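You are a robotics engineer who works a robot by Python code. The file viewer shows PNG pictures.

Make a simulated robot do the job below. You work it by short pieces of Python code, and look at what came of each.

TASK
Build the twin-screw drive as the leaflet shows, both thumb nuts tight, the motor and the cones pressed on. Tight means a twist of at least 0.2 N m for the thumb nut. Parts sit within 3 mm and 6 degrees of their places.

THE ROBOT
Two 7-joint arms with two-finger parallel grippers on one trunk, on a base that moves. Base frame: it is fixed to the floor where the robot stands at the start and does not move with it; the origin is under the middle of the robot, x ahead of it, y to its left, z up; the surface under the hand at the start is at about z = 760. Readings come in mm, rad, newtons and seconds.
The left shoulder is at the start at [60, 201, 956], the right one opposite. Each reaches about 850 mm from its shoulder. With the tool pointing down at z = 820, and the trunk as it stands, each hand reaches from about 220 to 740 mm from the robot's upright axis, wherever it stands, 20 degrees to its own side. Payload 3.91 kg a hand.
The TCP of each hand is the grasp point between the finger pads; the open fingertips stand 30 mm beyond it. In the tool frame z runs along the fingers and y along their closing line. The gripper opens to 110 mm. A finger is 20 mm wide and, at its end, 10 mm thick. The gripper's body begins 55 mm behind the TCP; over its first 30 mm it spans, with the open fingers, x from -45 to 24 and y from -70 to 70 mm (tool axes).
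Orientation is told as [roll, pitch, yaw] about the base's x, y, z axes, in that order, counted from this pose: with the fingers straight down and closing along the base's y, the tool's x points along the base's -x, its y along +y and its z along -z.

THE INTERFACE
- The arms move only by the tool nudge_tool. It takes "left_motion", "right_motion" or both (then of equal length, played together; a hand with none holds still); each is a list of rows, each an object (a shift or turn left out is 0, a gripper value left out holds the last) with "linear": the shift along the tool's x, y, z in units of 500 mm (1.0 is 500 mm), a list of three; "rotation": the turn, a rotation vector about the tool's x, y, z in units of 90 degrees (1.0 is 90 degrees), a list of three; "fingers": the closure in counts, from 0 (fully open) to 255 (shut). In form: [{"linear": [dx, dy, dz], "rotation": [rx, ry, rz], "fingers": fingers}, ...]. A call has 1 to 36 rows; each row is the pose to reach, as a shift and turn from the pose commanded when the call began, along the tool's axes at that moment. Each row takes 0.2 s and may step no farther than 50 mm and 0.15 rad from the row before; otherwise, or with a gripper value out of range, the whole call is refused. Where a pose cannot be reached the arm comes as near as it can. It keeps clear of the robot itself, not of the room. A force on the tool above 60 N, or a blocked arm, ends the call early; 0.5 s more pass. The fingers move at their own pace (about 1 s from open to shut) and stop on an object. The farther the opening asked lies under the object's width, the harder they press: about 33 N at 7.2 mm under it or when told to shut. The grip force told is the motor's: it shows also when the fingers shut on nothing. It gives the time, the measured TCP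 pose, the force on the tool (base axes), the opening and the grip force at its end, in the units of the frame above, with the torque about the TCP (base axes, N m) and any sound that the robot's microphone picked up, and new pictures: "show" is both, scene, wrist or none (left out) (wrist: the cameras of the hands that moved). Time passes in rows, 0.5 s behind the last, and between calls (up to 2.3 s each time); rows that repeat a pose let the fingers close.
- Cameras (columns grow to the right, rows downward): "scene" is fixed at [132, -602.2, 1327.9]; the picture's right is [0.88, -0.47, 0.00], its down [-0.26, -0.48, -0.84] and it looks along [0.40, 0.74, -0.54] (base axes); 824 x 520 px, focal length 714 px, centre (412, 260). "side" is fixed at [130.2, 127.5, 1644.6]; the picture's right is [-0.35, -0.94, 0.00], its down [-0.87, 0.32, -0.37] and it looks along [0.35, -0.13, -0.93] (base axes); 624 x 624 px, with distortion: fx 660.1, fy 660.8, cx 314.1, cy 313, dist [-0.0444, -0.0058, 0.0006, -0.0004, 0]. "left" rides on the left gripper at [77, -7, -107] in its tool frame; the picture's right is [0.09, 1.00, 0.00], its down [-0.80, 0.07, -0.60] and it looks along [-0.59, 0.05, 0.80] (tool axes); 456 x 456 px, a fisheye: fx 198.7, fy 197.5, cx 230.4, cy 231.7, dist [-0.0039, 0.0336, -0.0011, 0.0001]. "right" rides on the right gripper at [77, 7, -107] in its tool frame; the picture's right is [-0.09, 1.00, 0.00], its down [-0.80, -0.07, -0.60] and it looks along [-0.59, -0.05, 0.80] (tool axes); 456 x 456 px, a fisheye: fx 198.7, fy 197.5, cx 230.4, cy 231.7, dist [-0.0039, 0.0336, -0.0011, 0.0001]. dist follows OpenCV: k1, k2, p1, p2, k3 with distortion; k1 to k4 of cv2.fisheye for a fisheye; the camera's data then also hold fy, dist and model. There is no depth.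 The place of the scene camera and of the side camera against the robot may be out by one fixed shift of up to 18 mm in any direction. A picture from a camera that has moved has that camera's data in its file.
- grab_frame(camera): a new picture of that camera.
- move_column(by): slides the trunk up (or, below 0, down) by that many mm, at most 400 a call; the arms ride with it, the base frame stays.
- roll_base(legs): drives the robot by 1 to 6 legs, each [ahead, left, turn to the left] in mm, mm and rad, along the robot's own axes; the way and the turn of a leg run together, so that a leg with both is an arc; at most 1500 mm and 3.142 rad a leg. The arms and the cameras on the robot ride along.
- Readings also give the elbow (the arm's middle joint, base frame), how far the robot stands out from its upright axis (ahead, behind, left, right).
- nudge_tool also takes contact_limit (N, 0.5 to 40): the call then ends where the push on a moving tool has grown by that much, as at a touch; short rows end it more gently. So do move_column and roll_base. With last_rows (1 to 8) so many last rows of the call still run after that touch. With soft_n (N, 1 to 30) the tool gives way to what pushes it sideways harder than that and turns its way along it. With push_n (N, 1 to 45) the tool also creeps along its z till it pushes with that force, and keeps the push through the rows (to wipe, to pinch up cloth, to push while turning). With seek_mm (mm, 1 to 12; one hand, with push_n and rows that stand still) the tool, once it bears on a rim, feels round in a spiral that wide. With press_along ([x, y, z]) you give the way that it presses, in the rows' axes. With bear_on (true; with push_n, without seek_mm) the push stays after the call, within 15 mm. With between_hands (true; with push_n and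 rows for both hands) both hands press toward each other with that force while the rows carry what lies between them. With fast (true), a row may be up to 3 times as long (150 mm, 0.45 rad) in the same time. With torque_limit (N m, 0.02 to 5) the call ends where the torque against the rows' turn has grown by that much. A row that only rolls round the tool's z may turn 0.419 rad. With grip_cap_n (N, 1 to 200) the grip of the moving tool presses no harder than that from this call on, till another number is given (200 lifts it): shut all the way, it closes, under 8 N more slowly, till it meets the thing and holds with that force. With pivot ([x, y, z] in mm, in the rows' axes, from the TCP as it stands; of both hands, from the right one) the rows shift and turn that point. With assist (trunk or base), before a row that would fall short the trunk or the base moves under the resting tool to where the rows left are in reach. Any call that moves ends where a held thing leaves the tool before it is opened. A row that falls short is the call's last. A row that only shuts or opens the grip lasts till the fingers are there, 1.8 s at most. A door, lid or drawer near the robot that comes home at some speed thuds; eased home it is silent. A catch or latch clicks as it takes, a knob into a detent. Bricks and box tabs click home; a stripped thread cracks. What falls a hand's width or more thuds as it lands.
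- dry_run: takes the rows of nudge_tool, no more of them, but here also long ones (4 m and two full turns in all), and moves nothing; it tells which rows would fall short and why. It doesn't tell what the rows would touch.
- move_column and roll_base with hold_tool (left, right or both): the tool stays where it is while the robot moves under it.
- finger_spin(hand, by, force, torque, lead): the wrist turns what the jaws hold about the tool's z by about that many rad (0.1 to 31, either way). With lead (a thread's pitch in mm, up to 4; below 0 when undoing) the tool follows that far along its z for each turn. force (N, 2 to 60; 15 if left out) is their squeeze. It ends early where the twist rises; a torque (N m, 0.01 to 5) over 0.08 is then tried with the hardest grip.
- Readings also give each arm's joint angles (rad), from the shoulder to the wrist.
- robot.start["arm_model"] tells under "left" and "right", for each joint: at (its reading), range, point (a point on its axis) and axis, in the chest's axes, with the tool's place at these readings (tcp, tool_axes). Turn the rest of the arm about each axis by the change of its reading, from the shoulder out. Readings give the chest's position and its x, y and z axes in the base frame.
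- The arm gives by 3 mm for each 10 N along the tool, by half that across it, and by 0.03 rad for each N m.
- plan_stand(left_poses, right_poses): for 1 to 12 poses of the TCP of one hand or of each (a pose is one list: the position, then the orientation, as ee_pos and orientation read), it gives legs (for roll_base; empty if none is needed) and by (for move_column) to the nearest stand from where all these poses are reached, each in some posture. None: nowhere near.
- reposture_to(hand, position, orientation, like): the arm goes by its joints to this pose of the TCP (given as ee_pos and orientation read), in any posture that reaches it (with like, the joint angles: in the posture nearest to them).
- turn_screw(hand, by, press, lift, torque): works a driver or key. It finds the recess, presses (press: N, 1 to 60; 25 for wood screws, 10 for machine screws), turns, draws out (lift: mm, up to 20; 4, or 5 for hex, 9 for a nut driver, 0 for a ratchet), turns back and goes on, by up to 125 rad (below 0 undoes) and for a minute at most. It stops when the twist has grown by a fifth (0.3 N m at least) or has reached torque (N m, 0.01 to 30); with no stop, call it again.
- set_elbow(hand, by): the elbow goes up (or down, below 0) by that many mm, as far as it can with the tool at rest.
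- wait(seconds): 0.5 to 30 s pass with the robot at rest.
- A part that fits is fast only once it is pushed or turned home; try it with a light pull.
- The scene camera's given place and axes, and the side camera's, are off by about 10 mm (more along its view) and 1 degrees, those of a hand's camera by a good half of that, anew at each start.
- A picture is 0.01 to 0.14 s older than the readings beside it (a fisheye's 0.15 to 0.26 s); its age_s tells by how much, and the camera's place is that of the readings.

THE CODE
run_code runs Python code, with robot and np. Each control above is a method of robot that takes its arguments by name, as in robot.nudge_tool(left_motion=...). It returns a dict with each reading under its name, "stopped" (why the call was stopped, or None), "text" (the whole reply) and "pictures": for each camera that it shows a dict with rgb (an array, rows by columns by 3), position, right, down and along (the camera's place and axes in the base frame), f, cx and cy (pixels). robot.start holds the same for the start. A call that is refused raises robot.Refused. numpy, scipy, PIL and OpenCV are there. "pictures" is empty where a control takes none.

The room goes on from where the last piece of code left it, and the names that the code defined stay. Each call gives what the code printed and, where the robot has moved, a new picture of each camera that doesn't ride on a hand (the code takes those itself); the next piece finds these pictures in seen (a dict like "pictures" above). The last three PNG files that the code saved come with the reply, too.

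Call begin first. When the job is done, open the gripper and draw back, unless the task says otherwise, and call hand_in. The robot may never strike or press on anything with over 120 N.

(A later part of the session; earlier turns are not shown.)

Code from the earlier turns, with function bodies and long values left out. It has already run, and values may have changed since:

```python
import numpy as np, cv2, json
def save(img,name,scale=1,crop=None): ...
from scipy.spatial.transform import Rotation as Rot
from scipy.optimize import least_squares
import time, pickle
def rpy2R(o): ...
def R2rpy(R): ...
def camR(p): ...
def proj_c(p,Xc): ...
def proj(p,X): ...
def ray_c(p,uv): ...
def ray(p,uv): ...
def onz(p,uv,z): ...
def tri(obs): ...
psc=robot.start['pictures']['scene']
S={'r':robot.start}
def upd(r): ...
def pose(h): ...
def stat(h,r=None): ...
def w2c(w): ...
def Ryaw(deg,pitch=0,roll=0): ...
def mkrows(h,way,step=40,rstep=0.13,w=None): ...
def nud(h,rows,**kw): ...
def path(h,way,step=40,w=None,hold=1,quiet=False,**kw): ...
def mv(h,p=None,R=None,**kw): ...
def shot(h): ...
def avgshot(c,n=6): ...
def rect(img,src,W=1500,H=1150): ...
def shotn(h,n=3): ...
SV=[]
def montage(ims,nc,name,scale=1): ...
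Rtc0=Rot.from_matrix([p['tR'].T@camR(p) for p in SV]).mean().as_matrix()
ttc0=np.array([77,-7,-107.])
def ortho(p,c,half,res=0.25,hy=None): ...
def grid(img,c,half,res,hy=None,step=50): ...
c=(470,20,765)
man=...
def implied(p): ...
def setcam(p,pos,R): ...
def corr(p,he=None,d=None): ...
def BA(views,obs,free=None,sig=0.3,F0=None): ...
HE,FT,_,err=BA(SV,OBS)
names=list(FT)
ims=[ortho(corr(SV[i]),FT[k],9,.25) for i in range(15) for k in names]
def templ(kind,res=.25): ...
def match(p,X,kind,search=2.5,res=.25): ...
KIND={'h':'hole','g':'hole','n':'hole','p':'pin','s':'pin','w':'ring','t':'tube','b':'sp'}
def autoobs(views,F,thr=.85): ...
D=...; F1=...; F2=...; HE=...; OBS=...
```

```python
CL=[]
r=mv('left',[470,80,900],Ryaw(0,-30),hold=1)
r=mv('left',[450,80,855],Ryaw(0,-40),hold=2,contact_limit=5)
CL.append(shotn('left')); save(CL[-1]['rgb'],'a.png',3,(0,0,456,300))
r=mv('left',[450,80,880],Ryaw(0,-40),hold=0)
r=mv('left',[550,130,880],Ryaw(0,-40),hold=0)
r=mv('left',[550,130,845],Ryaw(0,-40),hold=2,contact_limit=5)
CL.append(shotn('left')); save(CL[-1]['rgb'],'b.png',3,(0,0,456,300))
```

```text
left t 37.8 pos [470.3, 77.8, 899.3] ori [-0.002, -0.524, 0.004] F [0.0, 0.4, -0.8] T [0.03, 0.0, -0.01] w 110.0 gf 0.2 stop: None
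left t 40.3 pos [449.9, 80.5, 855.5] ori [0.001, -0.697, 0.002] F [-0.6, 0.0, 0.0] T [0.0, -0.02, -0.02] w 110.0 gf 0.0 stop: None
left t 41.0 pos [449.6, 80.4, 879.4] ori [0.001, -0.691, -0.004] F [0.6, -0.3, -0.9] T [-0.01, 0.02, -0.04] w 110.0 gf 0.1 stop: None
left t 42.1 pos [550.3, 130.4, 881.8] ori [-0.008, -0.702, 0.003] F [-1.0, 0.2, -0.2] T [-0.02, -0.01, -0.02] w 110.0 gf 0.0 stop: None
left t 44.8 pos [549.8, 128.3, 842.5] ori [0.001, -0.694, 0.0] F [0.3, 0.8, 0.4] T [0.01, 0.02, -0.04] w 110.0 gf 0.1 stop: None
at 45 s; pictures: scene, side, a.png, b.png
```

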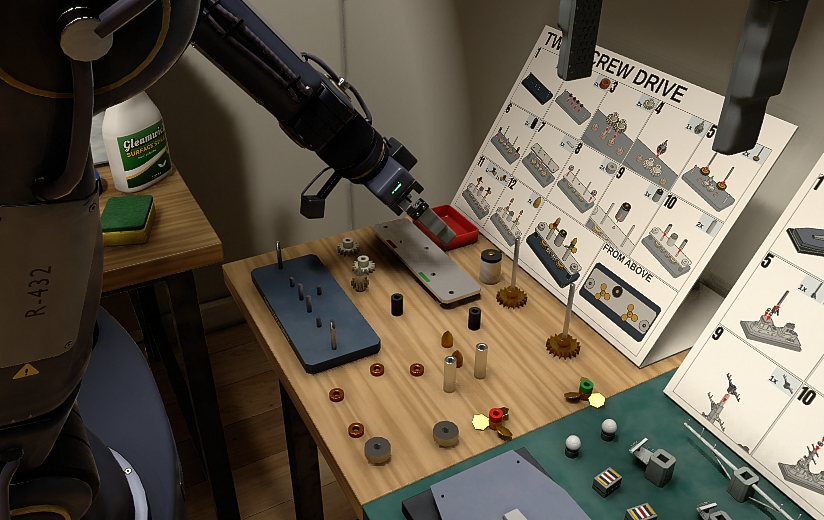

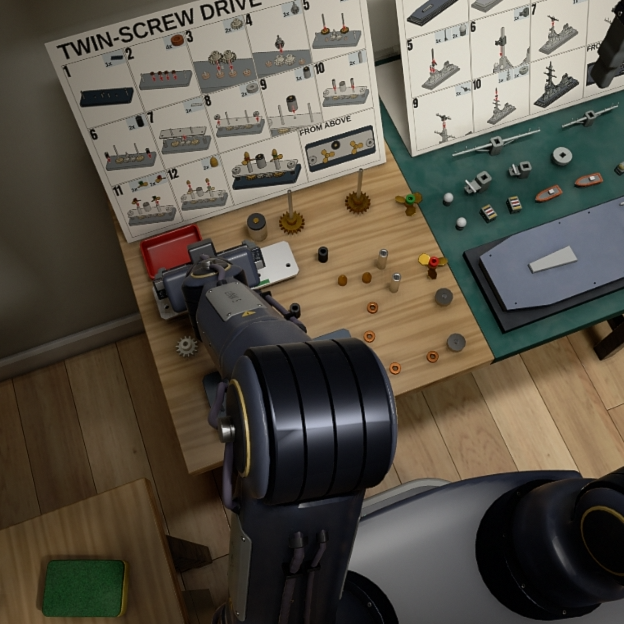

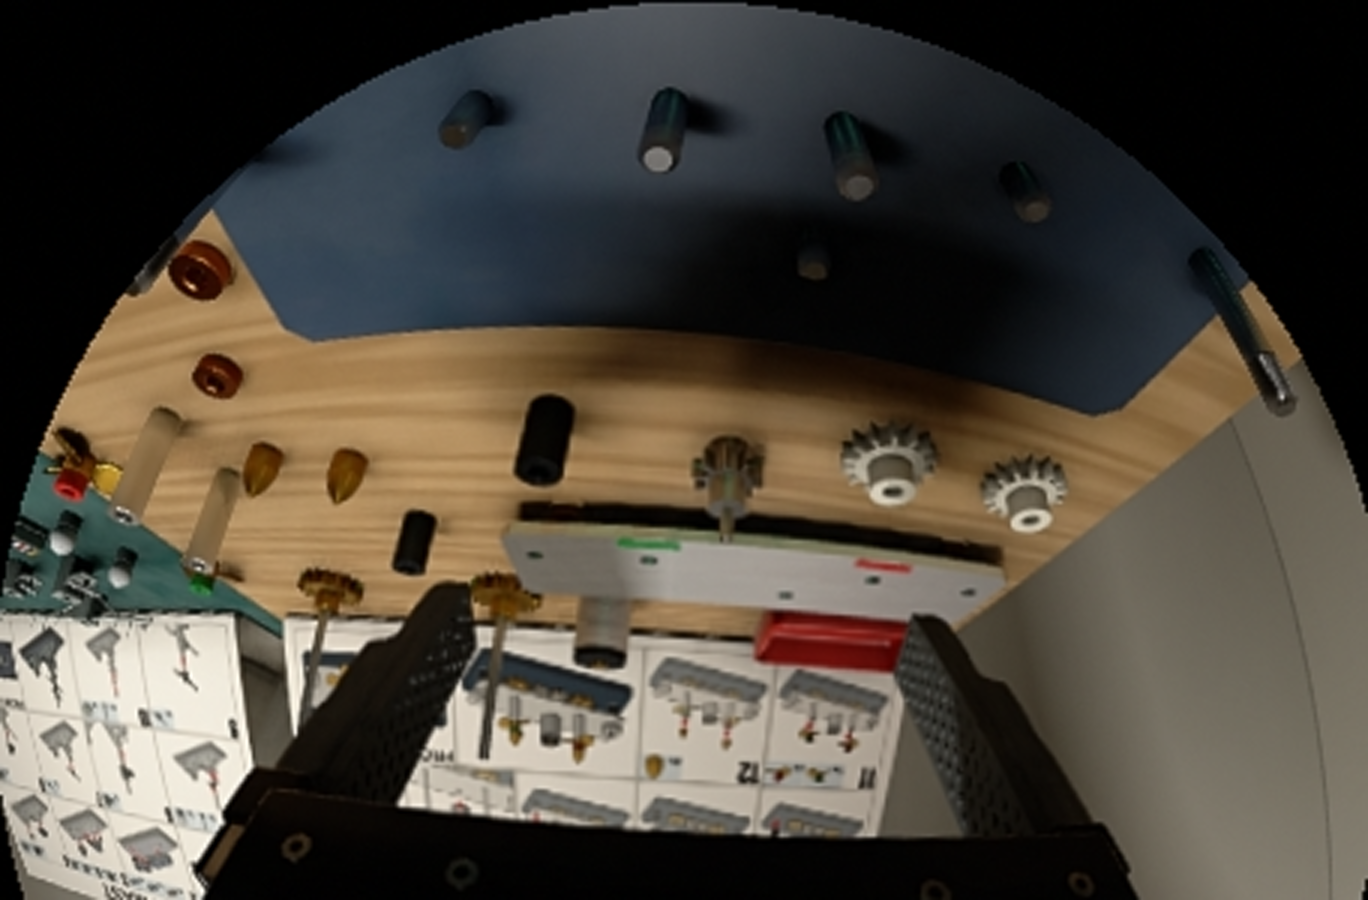

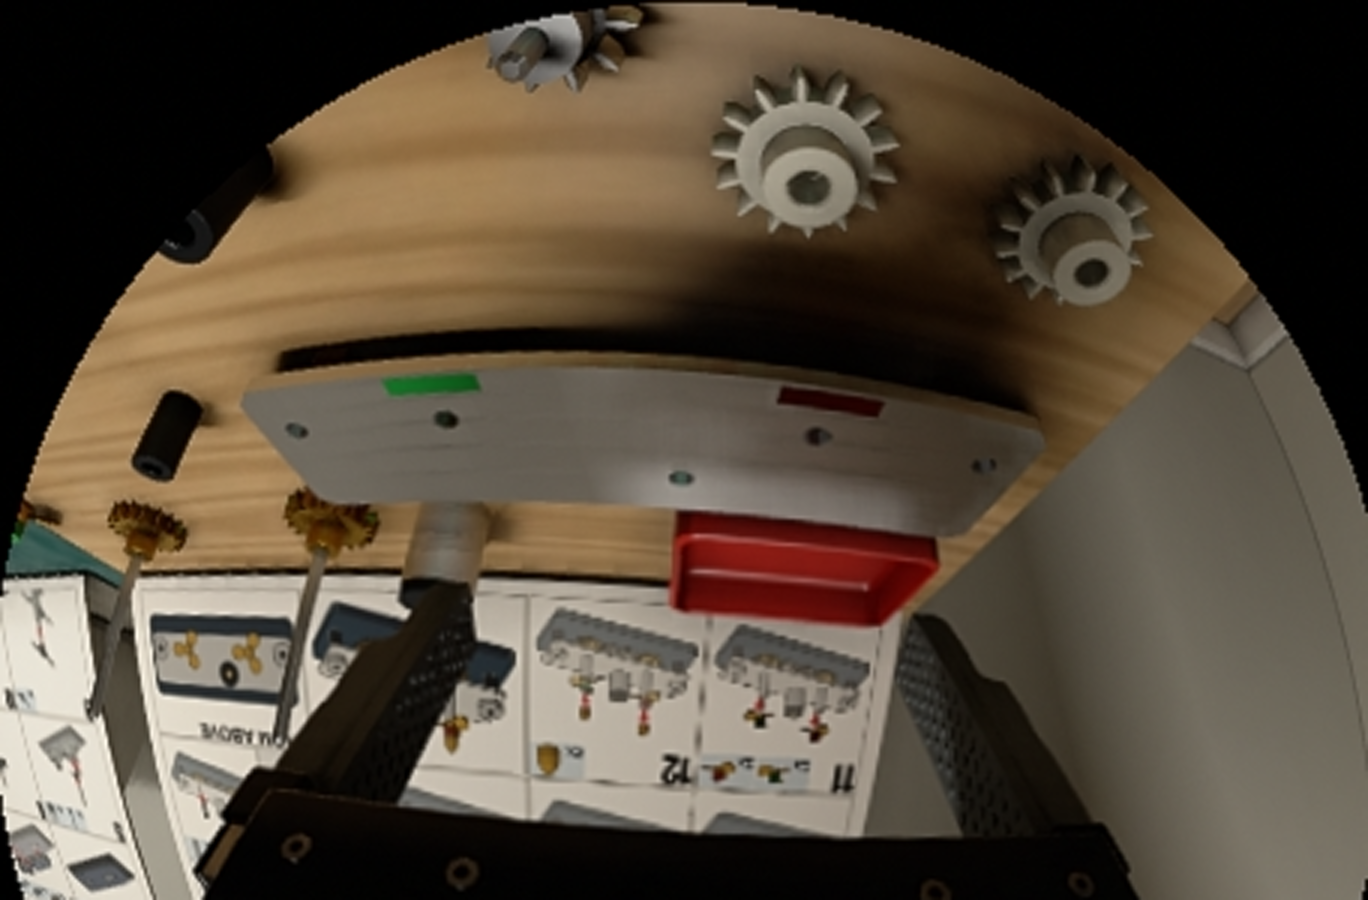

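```python
print(S['r']['text'])
a0=psc['rgb']; a1=seen['scene']['rgb']
r=mv('left',[550,130,900],Ryaw(0,-40),hold=0)
r=mv('left',[480,120,900],Ryaw(0,0),hold=2); print(r['text'])
p=shotn('left'); a2=avgshot('scene',2)
montage([a[200:340,300:500] for a in (a0,a1,a2)],3,'a.png',3)
c=(470,100,765); save(grid(ortho(corr(p),c,120,.3,160),c,120,.3,160),'b.png')
```

```text
time_s: 44.8
left_ee_pos: [549.8, 128.3, 842.5]
left_orientation: [0.001, -0.694, 0.0]
left_contact_force: [0.3, 0.8, 0.4]
left_mean force: [0.07, 0.16, 0.43]
left_torque: [0.01, 0.02, -0.04]
left_width: 110.0
left_finger_force: 0.1
left_joint angles: [-0.888, 0.822, -0.885, 1.944, -1.365, -0.098, 1.655]
left_elbow: [216.2, 100.5, 1236.6]
right_ee_pos: [439.2, -328.7, 1188.1]
right_orientation: [-0.001, 0.003, 0.002]
right_contact_force: [-0.9, 0.2, -1.1]
right_mean force: [-0.11, -0.2, 0.24]
right_torque: [0.03, 0.02, -0.02]
right_width: 110.2
right_finger_force: 0.1
right_joint angles: [-0.033, 0.283, 0.075, 0.853, -0.41, 2.011, -0.07]
right_elbow: [154.2, -309.2, 1263.3]
left joints allow a turn about the tool's z of: [5.236, -4.363]
trunk travel left (down, up): [-400.0, 190.0]
robot x, y, heading: [2.2, -0.0, -0.001]
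stands out: [577.0, 287.0, 298.0, 401.0]
chest position: [2.6, -0.8, 955.9]
chest axes: [[1.0, 0.0, -0.0018], [0.0, 1.0, 0.0007], [0.0018, -0.0007, 1.0]]
left t 45.8 pos [548.5, 131.2, 901.3] ori [0.0, -0.707, -0.001] F [-0.5, -0.1, 0.3] T [0.01, 0.01, 0.01] w 110.0 gf 0.1 stop: None
left t 47.7 pos [480.5, 118.6, 900.4] ori [0.006, 0.002, 0.004] F [1.1, 0.6, 0.9] T [-0.04, 0.03, 0.02] w 110.0 gf 0.0 stop: None
time_s: 47.7
left_ee_pos: [480.5, 118.6, 900.4]
left_orientation: [0.006, 0.002, 0.004]
left_contact_force: [1.1, 0.6, 0.9]
left_mean force: [0.26, -0.02, -0.05]
left_torque: [-0.04, 0.03, 0.02]
left_width: 110.0
left_finger_force: 0.0
left_joint angles: [-0.264, 0.562, 0.051, 1.599, -0.405, 1.127, 0.513]
left_elbow: [234.9, 254.9, 1240.6]
right_ee_pos: [439.1, -328.3, 1188.2]
right_orientation: [-0.001, 0.003, 0.002]
right_contact_force: [0.2, -0.2, 0.4]
right_mean force: [-0.46, -0.29, 0.16]
right_torque: [-0.03, -0.02, -0.04]
right_width: 110.2
right_finger_force: 0.1
right_joint angles: [-0.033, 0.283, 0.075, 0.852, -0.41, 2.012, -0.07]
right_elbow: [154.9, -308.5, 1263.7]
left joints allow a turn about the tool's z of: [3.84, -3.665]
trunk travel left (down, up): [-400.0, 190.0]
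robot x, y, heading: [2.2, -0.0, -0.001]
stands out: [534.0, 287.0, 323.0, 400.0]
chest position: [2.7, -0.5, 955.6]
chest axes: [[1.0, 0.0, -0.0019], [0.0, 1.0, 0.0004], [0.0019, -0.0004, 1.0]]
at 48 s; pictures: scene, side, a.png, b.png
```

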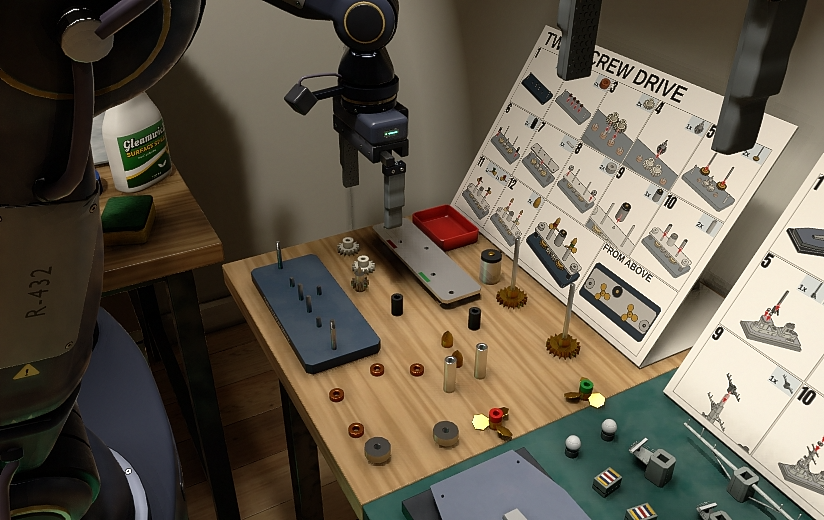

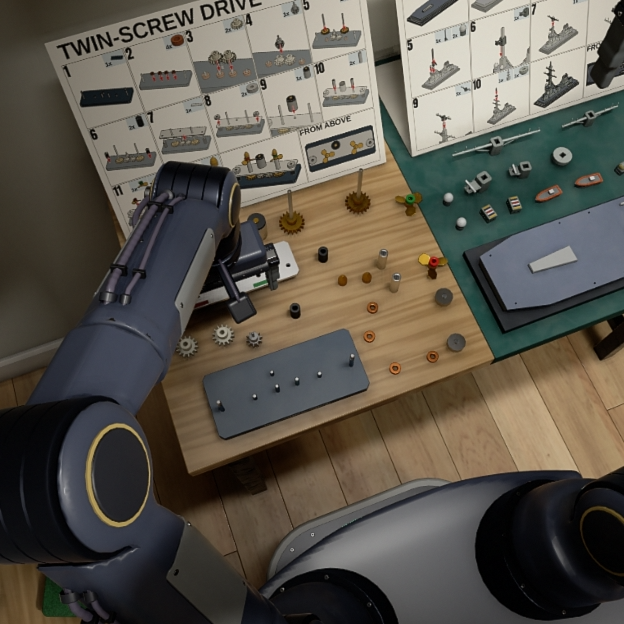

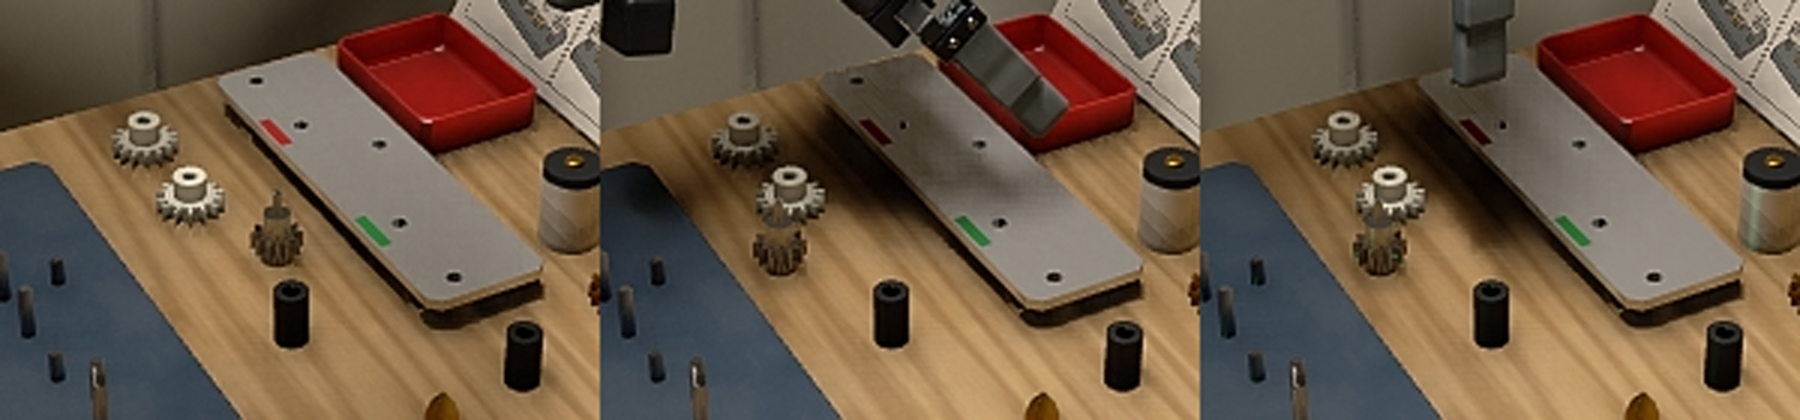

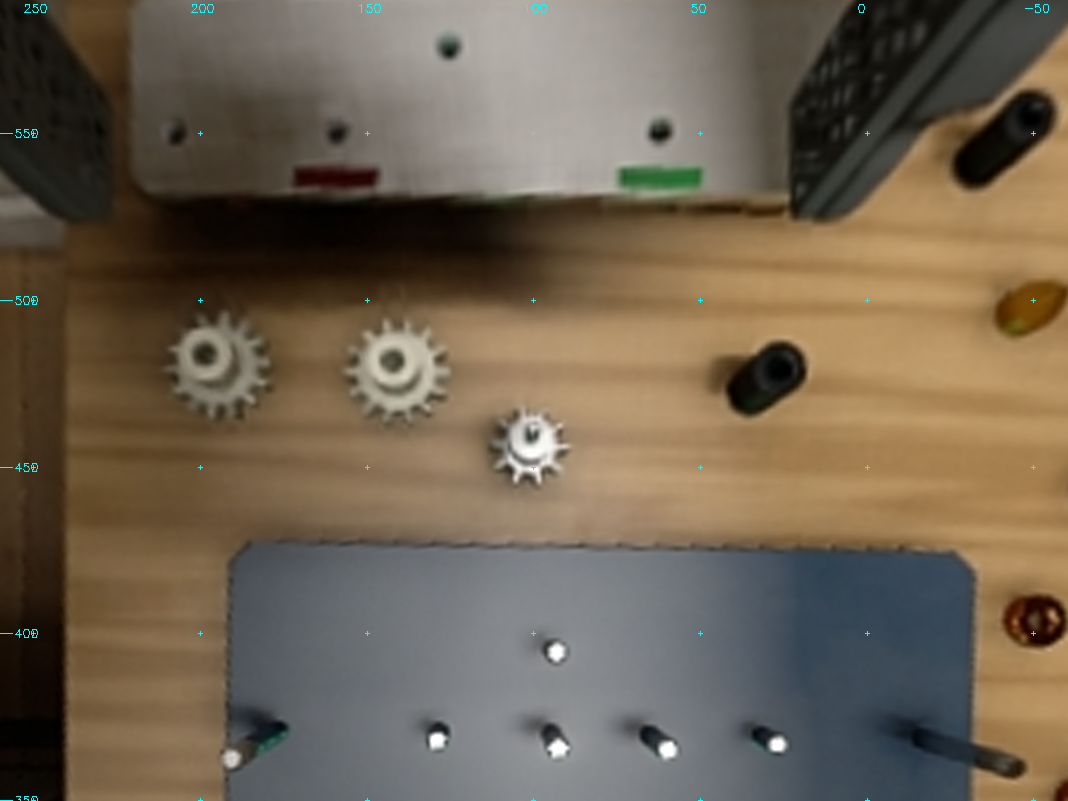

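```python
from scipy.ndimage import map_coordinates, gaussian_filter1d
ALL=SV+CL+[p]
PL=dict(o=np.array([371.3,81.1]),yaw=np.radians(-0.8),z=772.,xf=-38.,xb=54.,yl=108.,yr=-108.,zt=760.)
def pl2w(P,pl=None):
    pl=pl or PL; P=np.atleast_2d(np.array(P,float)); c,s=np.cos(pl['yaw']),np.sin(pl['yaw'])
    return np.c_[pl['o'][0]+c*P[:,0]-s*P[:,1],pl['o'][1]+s*P[:,0]+c*P[:,1],P[:,2]]
def w2pl(P,pl=None):
    pl=pl or PL; P=np.atleast_2d(np.array(P,float)); c,s=np.cos(pl['yaw']),np.sin(pl['yaw']); d=P[:,:2]-pl['o']
    return np.c_[c*d[:,0]+s*d[:,1],-s*d[:,0]+c*d[:,1],P[:,2]]
EDG={'xf':(0,-1),'xb':(0,1),'yl':(1,1),'yr':(1,-1)}
def edgeobs(q,pl=None,srch=3.,stp=3.):
    pl=pl or PL; img=q['rgb'].astype(np.float32); cpos=w2pl(q['position'],pl)[0]; out=[]
    for e,(ax,sg) in EDG.items():
        side=(cpos[ax]-pl[e])*sg>0
        z=pl['zt'] if side else pl['z']
        ts=np.arange(pl['yr']+10,pl['yl']-9,stp) if ax==0 else np.arange(pl['xf']+10,pl['xb']-9,stp)
        ns=np.arange(-srch-2.5,srch+2.51,.2); al=np.array([-1.2,-.6,0,.6,1.2])
        T_,N_,A_=np.meshgrid(ts,ns,al,indexing='ij'); P=np.zeros(T_.shape+(3,)); P[...,ax]=pl[e]+sg*N_; P[...,1-ax]=T_+A_; P[...,2]=z
        uv=proj(q,pl2w(P.reshape(-1,3),pl)).astype(np.float32)
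        v=cv2.remap(img,uv[:,0].reshape(-1,len(al)*len(ns)),uv[:,1].reshape(-1,len(al)*len(ns)),cv2.INTER_CUBIC).reshape(T_.shape+(3,)).mean(2)
        rad=np.hypot(uv[:,0]-228,uv[:,1]-228).reshape(T_.shape).max((1,2))
        for a,t in enumerate(ts):
            if rad[a]>220: continue
            s=v[a,:,0]-v[a,:,2]; g=gaussian_filter1d(s,2.5,order=1); g[:12]=0; g[-12:]=0; j=g.argmax()
            if j<=12 or j>=len(ns)-13: continue
            lo=s[j-12:j-8].mean(); hi=s[j+9:j+13].mean(); ins=v[a,j-12:j-8].mean(0); ou=v[a,j+9:j+13].mean(0)
            if hi-lo<22 or lo>(8 if side else 0) or hi<.22*ou[0] or hi>.75*ou[0]: continue
            if (not side) and ins[2]<22: continue
            mid=(lo+hi)/2; k=j-8+np.argmax(s[j-8:j+9]>mid)
            n=ns[k-1]+.2*(mid-s[k-1])/(s[k]-s[k-1]+1e-9)
            X=np.zeros(3); X[ax]=pl[e]+sg*n; X[1-ax]=t; X[2]=z
            out.append((e,side,proj(q,pl2w(X,pl))[0]))
    return out
def eres(q,eo,pl=None):
    pl=pl or PL
    if not eo: return np.zeros(0)
    uv=np.array([o[2] for o in eo]); side=np.array([o[1] for o in eo]); z=np.where(side,pl['zt'],pl['z'])
    P=w2pl(onz(q,uv,z),pl); ax=np.array([EDG[o[0]][0] for o in eo]); sg=np.array([EDG[o[0]][1] for o in eo])
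    return (P[np.arange(len(eo)),ax]-np.array([pl[o[0]] for o in eo]))*sg
Q=[corr(v,HE,D.get(i)) for i,v in enumerate(ALL)]
for i,q in enumerate(Q):
    eo=edgeobs(q,srch=4); r_=eres(q,eo)
    print(i,{e+('s' if any(o[1] for o in eo if o[0]==e) else ''):(int(m.sum()),round(float(np.median(r_[m])),2),round(float(np.std(r_[m])),2)) for e in EDG for m in [np.array([o[0]==e for o in eo],bool)] if m.sum()>3})
print({k:w2pl(FT[k])[0] for k in ['p1','p2','p3','p4','p5','sL','sR']})
```

```text
0 {'xf': (61, 0.48, 0.17), 'xb': (66, 1.57, 0.11), 'yl': (25, -0.11, 0.05), 'yr': (23, 3.42, 0.16)}
1 {'xf': (55, 0.49, 0.12), 'xb': (63, 1.88, 0.16), 'yl': (24, 1.94, 0.13), 'yr': (25, 1.28, 0.47)}
2 {'xf': (65, 0.72, 0.05), 'xb': (63, 1.55, 0.12), 'yl': (10, 3.58, 0.24), 'yr': (25, -0.24, 0.08)}
3 {'xf': (66, 1.01, 0.11), 'xb': (48, 1.34, 0.08), 'yl': (6, 3.26, 0.09), 'yr': (25, 0.13, 0.07)}
4 {'xf': (66, 1.92, 0.17), 'xb': (40, 0.69, 0.17), 'yl': (5, 3.51, 0.3), 'yr': (16, -0.33, 0.13)}
5 {'xf': (63, 0.75, 0.13), 'xb': (39, 1.39, 0.16), 'yl': (22, 0.72, 0.09), 'yr': (13, 3.08, 0.16)}
6 {'xf': (66, 1.47, 0.19), 'xb': (44, 0.65, 0.15), 'yl': (18, -0.13, 0.17), 'yr': (13, 3.67, 0.18)}
7 {'xf': (61, 1.7, 0.12), 'xbs': (62, 0.39, 0.46), 'yl': (25, 0.48, 0.08), 'yr': (23, 2.29, 0.24)}
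8 {'xbs': (32, -1.77, 0.2), 'yl': (21, 2.14, 0.27), 'yr': (19, 0.5, 0.06)}
9 {'xf': (22, 1.37, 0.1), 'xbs': (66, 0.22, 0.28), 'yrs': (15, -2.17, 0.32)}
10 {'xf': (57, 1.3, 0.08), 'xb': (62, 1.04, 0.17), 'yrs': (5, -2.86, 0.09)}
11 {'xf': (27, -0.57, 0.15), 'xb': (14, 2.55, 0.09), 'yrs': (22, -3.04, 0.17)}
12 {'xf': (43, 1.94, 0.21), 'xb': (30, 0.17, 0.2), 'yrs': (5, -2.68, 0.11)}
13 {'xb': (47, 2.31, 0.27), 'yl': (12, 3.15, 0.06), 'yr': (22, 0.55, 0.11)}
14 {'xf': (59, -0.42, 0.14), 'xb': (23, 1.88, 0.19), 'yl': (16, 2.11, 0.18), 'yr': (11, 0.32, 0.13)}
15 {'xb': (28, 3.51, 0.15), 'yl': (11, 3.39, 0.05), 'yr': (9, 2.48, 0.02)}
16 {}
17 {'xf': (66, 0.96, 0.19), 'xb': (66, 0.55, 0.1), 'yl': (22, 0.73, 0.07), 'yr': (25, 0.49, 0.33)}
{'p1': array([  0.02,  46.12, 790.41]), 'p2': array([ -0.05,  14.01, 800.08]), 'p3': array([  0.  , -14.02, 800.07]), 'p4': array([  0.08, -45.97, 790.3 ]), 'p5': array([ 24.08,  14.03, 789.41]), 'sL': array([  0.18,  92.17, 818.15]), 'sR': array([  0.2 , -92.26, 817.9 ])}
at 48 s; pictures: none, as the robot has not moved
```

```python
PIN={'p1':(0,46),'p2':(0,14),'p3':(0,-14),'p4':(0,-46),'p5':(24,14),'sL':(0,92),'sR':(0,-92)}
PZ={'short':790.,'long':800.,'stud':818.,'p5':790.}
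PT={'p1':'short','p4':'short','p2':'long','p3':'long','p5':'p5','sL':'stud','sR':'stud'}
def prior(p):
    # mean of the camera's reported pose and the tool reading, as offset from the camera's
    tp,tR=implied(p); return np.r_[(p['tp']-tp)/2,Rot.from_matrix(p['tR']@tR.T).as_rotvec()*500]
def soft(e): return np.sign(e)*np.sqrt(2*2*(np.sqrt(1+e*e/2)-1))
def BA2(views,Dd,fixhe=False):
    global HE,PL,PZ
    Qs=[corr(v,HE,Dd.get(i,prior(v))) for i,v in enumerate(views)]
    EO=[[o for o in edgeobs(q) if not o[1]] for q in Qs]
    F={k:FT[k] for k in ['h1','h2','h3','h4','h5','g1','g2','b1','b2','n1','n2']}
    F.update({k:pl2w([*PIN[k],PZ[PT[k]]])[0] for k in PIN})
    obs=[]
    for i,q in enumerate(Qs):
        for k,X in F.items():
            P,sc,ct=match(q,X,KIND[k[0]],search=3)
            if P is None or sc<.85 or ct<(90 if k in PIN else 45): continue
            d=P-q['position']
            if -d[2]/np.linalg.norm(d)<np.cos(np.radians(50)): continue
            obs.append((i,k,proj(q,P)[0]))
    fr=[k for k in F if k not in PIN]; pk=['yaw','z','xf','xb','yl','yr']; zk=list(PZ)
    def un(x):
        pl=dict(PL); pl['o']=x[6:8]; pl.update(dict(zip(pk,x[8:14]))); pl['yaw']*=1e-3; pz=dict(zip(zk,x[14:18]))
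        X=dict(zip(fr,x[18:18+3*len(fr)].reshape(-1,3))); X.update({k:pl2w([*PIN[k],pz[PT[k]]],pl)[0] for k in PIN})
        return x[:6],pl,pz,X,x[18+3*len(fr):].reshape(-1,6)
    pr=np.array([prior(v) for v in views]); by=[[(k,uv) for j,k,uv in obs if j==i] for i in range(len(views))]
    def f(x,det=False):
        he,pl,pz,X,Dv=un(x); res=[he/np.array([5,5,5,15,15,15.]),((Dv-pr)/np.array([.7,.7,.7,1.3,1.3,3.5])).ravel()]; ee=[];pe=[]
        for i,v in enumerate(views):
            q=corr(v,he,Dv[i]); e=eres(q,EO[i],pl); ee.append(e); res.append(soft(e/.12)*.35)
            if by[i]:
                e=(proj(q,np.array([X[k] for k,_ in by[i]]))-np.array([uv for _,uv in by[i]])).ravel(); pe.append(e); res.append(soft(e/.15))
        return (np.concatenate(ee),np.concatenate(pe)) if det else np.concatenate(res)
    x0=np.r_[HE,PL['o'],[PL[k]*(1e3 if k=='yaw' else 1) for k in pk],[PZ[k] for k in zk],np.array([F[k] for k in fr]).ravel(),np.array([Dd.get(i,pr[i]) for i in range(len(views))]).ravel()]
    s=least_squares(f,x0,max_nfev=12); HE,PL,PZ,X,Dv=un(s.x); FT.update(X); ee,pe=f(s.x,True)
    sd=np.sqrt(np.diag(np.linalg.inv(s.jac.T@s.jac)))
    print('edge rms',ee.std(),'pt rms',pe.std(),len(obs),'HE',HE,sd[:6]); print(PL,PZ,sd[6:18])
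    return dict(enumerate(Dv)),pr
PL['z']=776.; PL['xf']=-38.; PL['xb']=54
t0=time.time()
D,pr=BA2(ALL,D); D,pr=BA2(ALL,D); print(time.time()-t0)
print(np.array([D[i]-pr[i] for i in D]))
```

```text
edge rms 0.15303526831397127 pt rms 0.15499573463884267 140 HE [-3.73  1.51  7.32  1.04  0.87  8.91] [0.29 0.32 0.73 0.57 0.67 1.73]
{'o': array([371.  ,  81.02]), 'yaw': np.float64(-0.01390572190394012), 'z': np.float64(775.8013626131041), 'xf': np.float64(-37.996630677031376), 'xb': np.float64(53.99009929534544), 'yl': np.float64(107.1214098732477), 'yr': np.float64(-107.00785039418095), 'zt': 760.0} {'short': np.float64(789.5818992787747), 'long': np.float64(799.356812525266), 'stud': np.float64(817.34410348854), 'p5': np.float64(788.3559840995723)} [0.28 0.31 1.68 0.73 0.05 0.05 0.08 0.08 0.74 0.74 0.74 0.75]
edge rms 0.15270219324106235 pt rms 0.15563069365833088 141 HE [-3.7   1.5   7.35  0.95  0.82  9.01] [0.29 0.32 0.73 0.57 0.67 1.73]
{'o': array([370.97,  81.04]), 'yaw': np.float64(-0.014064426395193728), 'z': np.float64(775.7522336019264), 'xf': np.float64(-37.99669038773573), 'xb': np.float64(54.00295565520257), 'yl': np.float64(107.13977154400021), 'yr': np.float64(-107.01505204162515), 'zt': 760.0} {'short': np.float64(789.5261706904097), 'long': np.float64(799.2816148147568), 'stud': np.float64(817.3618228320375), 'p5': np.float64(788.2933796780701)} [0.28 0.31 1.68 0.73 0.05 0.05 0.08 0.08 0.74 0.74 0.75 0.75]
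155.54032111167908
[[ 0.17  0.21 -0.16  1.81  0.38  1.36]
 [-0.1   0.03  0.33 -0.17  1.72  2.2 ]
 [-1.04 -0.22 -0.13  1.43  0.36  1.53]
 [ 0.44 -0.27 -0.01  0.29 -0.14  2.78]
 [-0.16  0.1   0.46  0.34 -1.3  -9.08]
 [ 1.34 -0.    0.45 -0.22  0.82  4.28]
 [-0.1   0.03 -0.41 -0.88 -1.25  3.98]
 [-0.17 -0.63  1.07 -0.47 -0.65 -5.02]
 [ 0.42  0.69 -1.01 -0.53 -0.45 -1.  ]
 [-0.51 -0.05 -0.32  0.86  0.19  1.68]
 [ 0.74  0.74 -0.42  0.77  0.03 -1.13]
 [-0.57 -0.27 -0.15 -0.47  0.49  4.6 ]
 [ 0.49 -0.28 -0.39 -0.09  0.21 -4.67]
 [-0.08  0.71 -0.12 -0.15  0.55  2.35]
 [-0.64 -0.23  0.03 -0.85  0.59  1.32]
 [-0.26 -0.64 -0.23 -0.04  0.03 -1.92]
 [ 0.21 -0.01  0.4   0.22  0.05 -1.97]
 [-0.18  0.09  0.61 -1.72 -1.69 -0.48]]
at 48 s; pictures: none, as the robot has not moved
```

```python
def loc(p,pins=(),verbose=True,extra=None):
    pr=prior(p); d=pr.copy(); sg=np.array([.7,.7,.7,1.3,1.3,3.5])
    for it in range(2):
        q=corr(p,HE,d); eo=[o for o in edgeobs(q) if not o[1]]; po=[]
        for k in pins:
            X=pl2w([*PIN[k],PZ[PT[k]]])[0] if k in PIN else FT[k]
            P,sc,ct=match(q,X,KIND[k[0]],search=2.5)
            if P is not None and sc>.86 and ct>(90 if k in PIN else 45): po.append((X,proj(q,P)[0]))
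        def f(d):
            q=corr(p,HE,d); res=[(d-pr)/sg,soft(eres(q,eo)/.12)*.35]
            if po: res.append(soft((proj(q,np.array([a for a,_ in po]))-np.array([b for _,b in po])).ravel()/.15))
            return np.concatenate(res)
        s=least_squares(f,d); d=s.x
    q=corr(p,HE,d); q['d']=d; e=eres(q,eo)
    C=np.linalg.inv(s.jac.T@s.jac); J=np.c_[np.eye(3),np.array([[0,-30,0],[30,0,0],[0,0,0]])*1e-3]
    q['sd']=np.sqrt(np.diag(J@C@J.T))
    if verbose: print('loc tcp',q['ip'],'rpy mrad',R2rpy(q['iR'])*1e3,'d',d-pr,'sd',q['sd'],{k:sum(o[0]==k for o in eo) for k in EDG},'pts',len(po),'rms %.2f'%(e.std() if len(e) else 0))
    return q
def est(p): return corr(p,HE,prior(p))
def toolpt(q,t): return q['ip']+q['iR']@np.array(t,float)
def intool(q,X): return q['iR'].T@(np.array(X)-q['ip'])
def zoom(q,X,half=45,sc=8,marks=(),circ=()):
    u,v=proj(q,X)[0]; x0=int(round(u))-half; y0=int(round(v))-half
    pad=cv2.copyMakeBorder(q['rgb'],100,100,100,100,cv2.BORDER_CONSTANT)
    a=cv2.resize(pad[y0+100:y0+100+2*half,x0+100:x0+100+2*half],None,fx=sc,fy=sc,interpolation=cv2.INTER_CUBIC)
    a=(255*(a/255.)**.7).astype(np.uint8)
    def px(P): return ((proj(q,P)-[x0,y0]+.5)*sc-.5)
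    for M in marks: cv2.drawMarker(a,tuple(int(round(t)) for t in px(M)[0]),(0,255,255),cv2.MARKER_CROSS,7,1)
    for cc in circ:
        C,rr=cc[0],cc[1]; th=np.linspace(0,2*np.pi,25)[:-1]
        for w in px(np.array(C)+np.c_[rr*np.cos(th),rr*np.sin(th),0*th]): cv2.circle(a,tuple(int(round(t)) for t in w),1,cc[2] if len(cc)>2 else (0,255,0),-1)
    return a
r=mv('left',[420,-30,900],Ryaw(0),hold=0,w=30)
r=mv('left',[404.6,-52.3,850],Ryaw(0),hold=2,w=30)
p=shotn('left'); q=loc(p)
save(p['rgb'],'a.png',2)
mk=[toolpt(q,[x,y,30]) for x in(-10,10) for y in(-25,-15,15,25)]
save(zoom(q,toolpt(q,[0,0,30]),60,8,mk),'b.png')
```

```text
left t 49.1 pos [420.6, -28.8, 899.0] ori [-0.001, 0.002, -0.003] F [0.1, 0.5, 0.1] T [-0.01, -0.03, 0.01] w 30.2 gf 0.0 stop: None
left t 50.1 pos [403.5, -53.0, 851.5] ori [-0.002, 0.003, 0.005] F [-0.3, 0.2, 0.1] T [0.02, -0.01, -0.01] w 30.2 gf 0.1 stop: None
loc tcp [403.96 -52.83 851.6 ] rpy mrad [-2.55  2.26  4.93] d [ 0.36 -0.01  0.18 -0.06 -0.1   0.7 ] sd [0.45 0.7  0.64] {'xf': 0, 'xb': 27, 'yl': 0, 'yr': 0} pts 0 rms 0.19
at 50 s; pictures: scene, side, a.png, b.png
```

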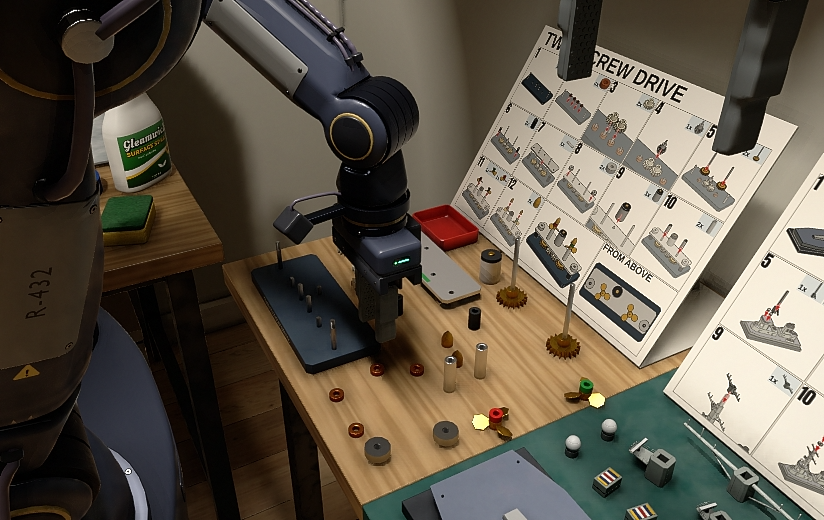

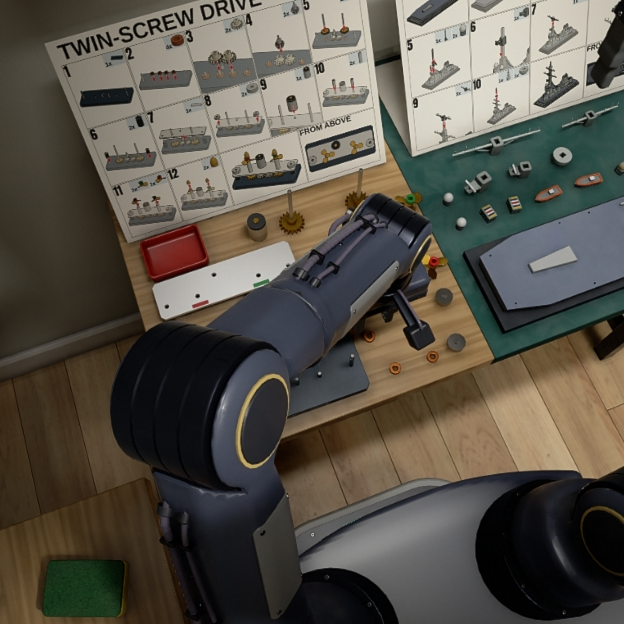

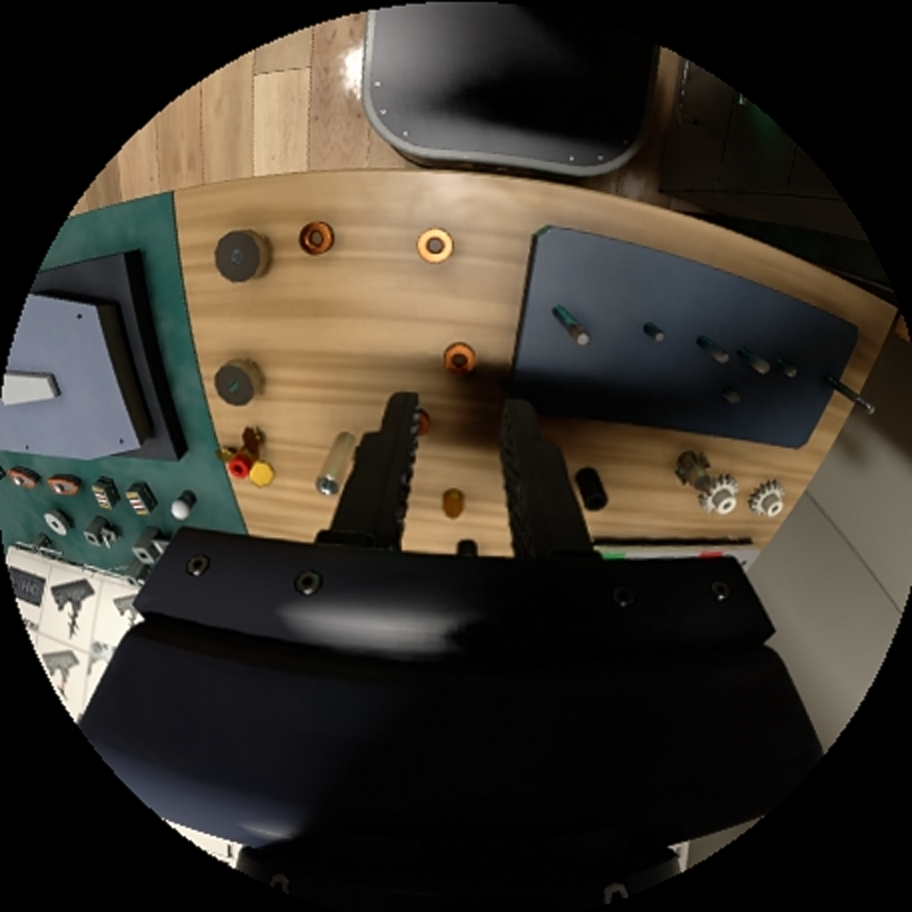

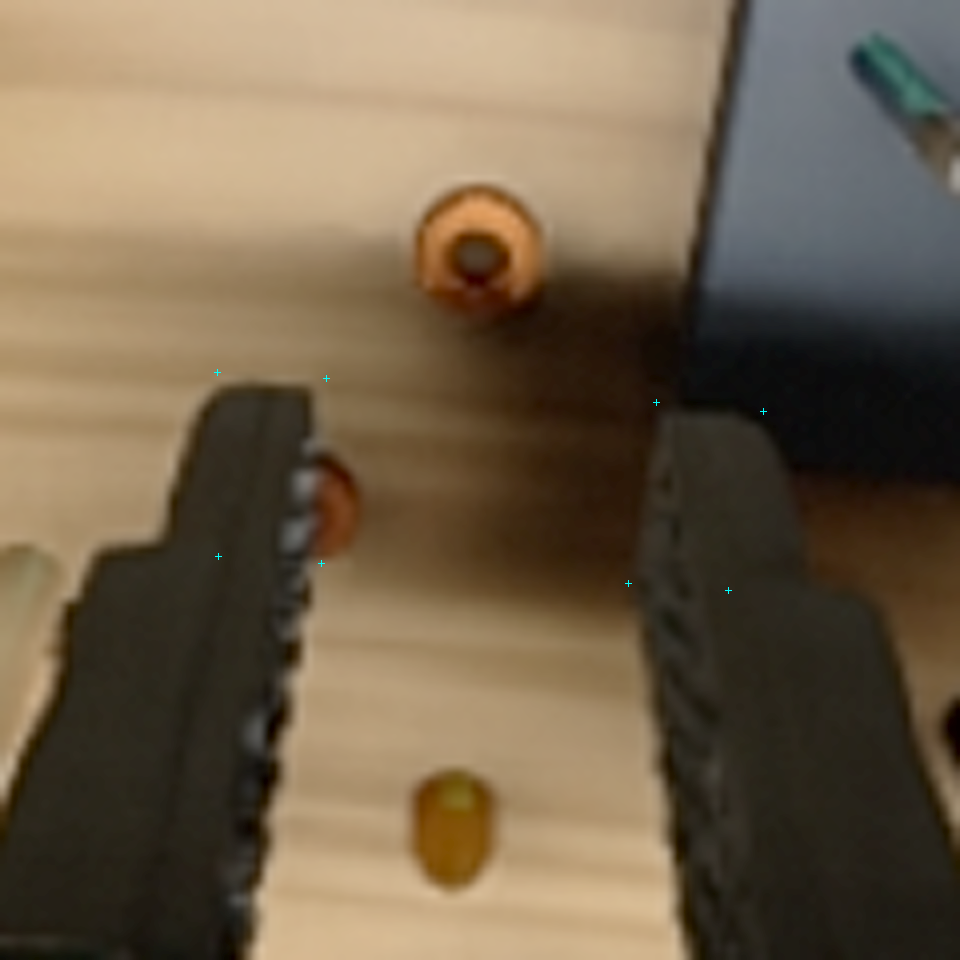

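```python
Q=[corr(v,HE,D[i]) for i,v in enumerate(ALL)]
def samp(q,P):
    uv=proj(q,P.reshape(-1,3)).astype(np.float32); im=q.setdefault('_f',q['rgb'].astype(np.float32))
    n=len(uv); m=-(-n//1000)*1000; U=np.zeros((m,2),np.float32); U[:n]=uv; U=U.reshape(-1,1000,2)
    return cv2.remap(im,U[...,0],U[...,1],cv2.INTER_CUBIC).reshape(-1,3)[:n].reshape(P.shape)
def cscore(q,C,r,arc=None,dr=.5,sign=0):
    # arc: (mid,half) in degrees, mid=0 is toward the camera
    a0=np.arctan2(q['position'][1]-C[1],q['position'][0]-C[0])
    th=np.linspace(0,2*np.pi,48,endpoint=False) if arc is None else a0+np.radians(arc[0]+np.linspace(-arc[1],arc[1],max(8,int(arc[1]/3.75))))
    e=np.c_[np.cos(th),np.sin(th),0*th]; v=samp(q,np.array([np.array(C)+e*(r+dr),np.array(C)+e*(r-dr)]))
    v=np.sqrt(np.clip(v,0,None)+8)
    if sign: return float((sign*(v[0]-v[1]).mean(1)).sum())/48
    return float(np.sqrt(np.linalg.norm(v[0]-v[1],axis=1)+.2).sum())/48
from scipy.optimize import minimize
def cfit(qs,C,model,srch=2.,fitz=False,stp=.5):
    # model: list of (dz,r,arc,sign)
    qs=qs if isinstance(qs,list) else [qs]; C=np.array(C,float)
    def f(d):
        d=np.r_[d,0][:3]; return -sum(cscore(q,C+d+[0,0,m[0]],m[1],m[2],sign=m[3]) for q in qs for m in model)
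    g=np.arange(-srch,srch+.01,stp); best=min((f([a,b]),a,b) for a in g for b in g)
    x0=np.array(best[1:]+((0,) if fitz else ())); s=minimize(f,x0,method='Nelder-Mead',options=dict(initial_simplex=np.vstack([x0,x0+.3*np.eye(len(x0))]),xatol=.02,fatol=1e-4))
    return C+np.r_[s.x,0][:3],-s.fun/len(qs)
for k,vs in dict(wA=[2,4,9,10,11,12],wB=[9,10,11,12],wC=[2,3,4,9,10,12],wD=[4,9,10,12]).items():
    X,sc=cfit([Q[i] for i in vs],[*FT[k][:2],766],[(0,7.3,None,0),(0,3.5,None,0)],fitz=True); FT[k]=X; print(k,X,sc)
for i in (4,9):
    print([(r,round(cscore(Q[i],FT['wA'],r,dr=.3),2)) for r in np.arange(2.5,9,.25).tolist()])
r=mv('left',[FT['wC'][0],FT['wC'][1],855],Ryaw(-90),hold=2,w=28)
p=shotn('left'); q=loc(p,pins=PIN)
X,sc=cfit(q,FT['wC'],[(0,7.3,None,0),(0,3.5,None,0)]); print(X,sc)
save(p['rgb'],'a.png',2)
save(zoom(q,X,40,8,[X],[(X,7.3),(X,3.5),([X[0],X[1],760],7.3,(255,0,255))]),'b.png')
```

```text
wA [346.93 -68.32 764.46] 4.430851247575548
wB [ 344.21 -123.81  766.26] 4.206021666526794
wC [403.   -52.71 764.99] 3.8560517893897166
wD [441.7  -73.67 766.01] 3.5781485637029014
[(2.5, 1.78), (2.75, 1.66), (3.0, 1.37), (3.25, 1.39), (3.5, 2.04), (3.75, 2.39), (4.0, 2.42), (4.25, 2.26), (4.5, 1.96), (4.75, 1.57), (5.0, 1.15), (5.25, 0.94), (5.5, 0.81), (5.75, 0.81), (6.0, 0.78), (6.25, 0.86), (6.5, 1.2), (6.75, 1.57), (7.0, 1.87), (7.25, 2.05), (7.5, 2.02), (7.75, 1.75), (8.0, 1.45), (8.25, 1.35), (8.5, 1.47), (8.75, 1.59)]
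[(2.5, 1.65), (2.75, 1.54), (3.0, 1.4), (3.25, 1.49), (3.5, 1.99), (3.75, 2.24), (4.0, 2.27), (4.25, 2.12), (4.5, 1.88), (4.75, 1.57), (5.0, 1.22), (5.25, 0.95), (5.5, 0.84), (5.75, 0.77), (6.0, 0.75), (6.25, 0.88), (6.5, 1.12), (6.75, 1.43), (7.0, 1.69), (7.25, 1.85), (7.5, 1.85), (7.75, 1.68), (8.0, 1.43), (8.25, 1.17), (8.5, 1.25), (8.75, 1.47)]
left t 53.3 pos [404.7, -51.8, 853.4] ori [0.003, 0.001, -1.575] F [0.1, -0.4, 0.0] T [0.02, 0.0, 0.01] w 28.1 gf 0.0 stop: None
loc tcp [405.87 -51.88 852.96] rpy mrad [    2.26    -0.1  -1574.83] d [ 0.72 -0.31 -0.28 -0.12 -0.43  1.07] sd [0.18 0.15 0.56] {'xf': 37, 'xb': 0, 'yl': 0, 'yr': 17} pts 1 rms 0.08
[402.66 -52.49 764.99] 3.4050900141398115
at 53 s; pictures: scene, side, a.png, b.png
```

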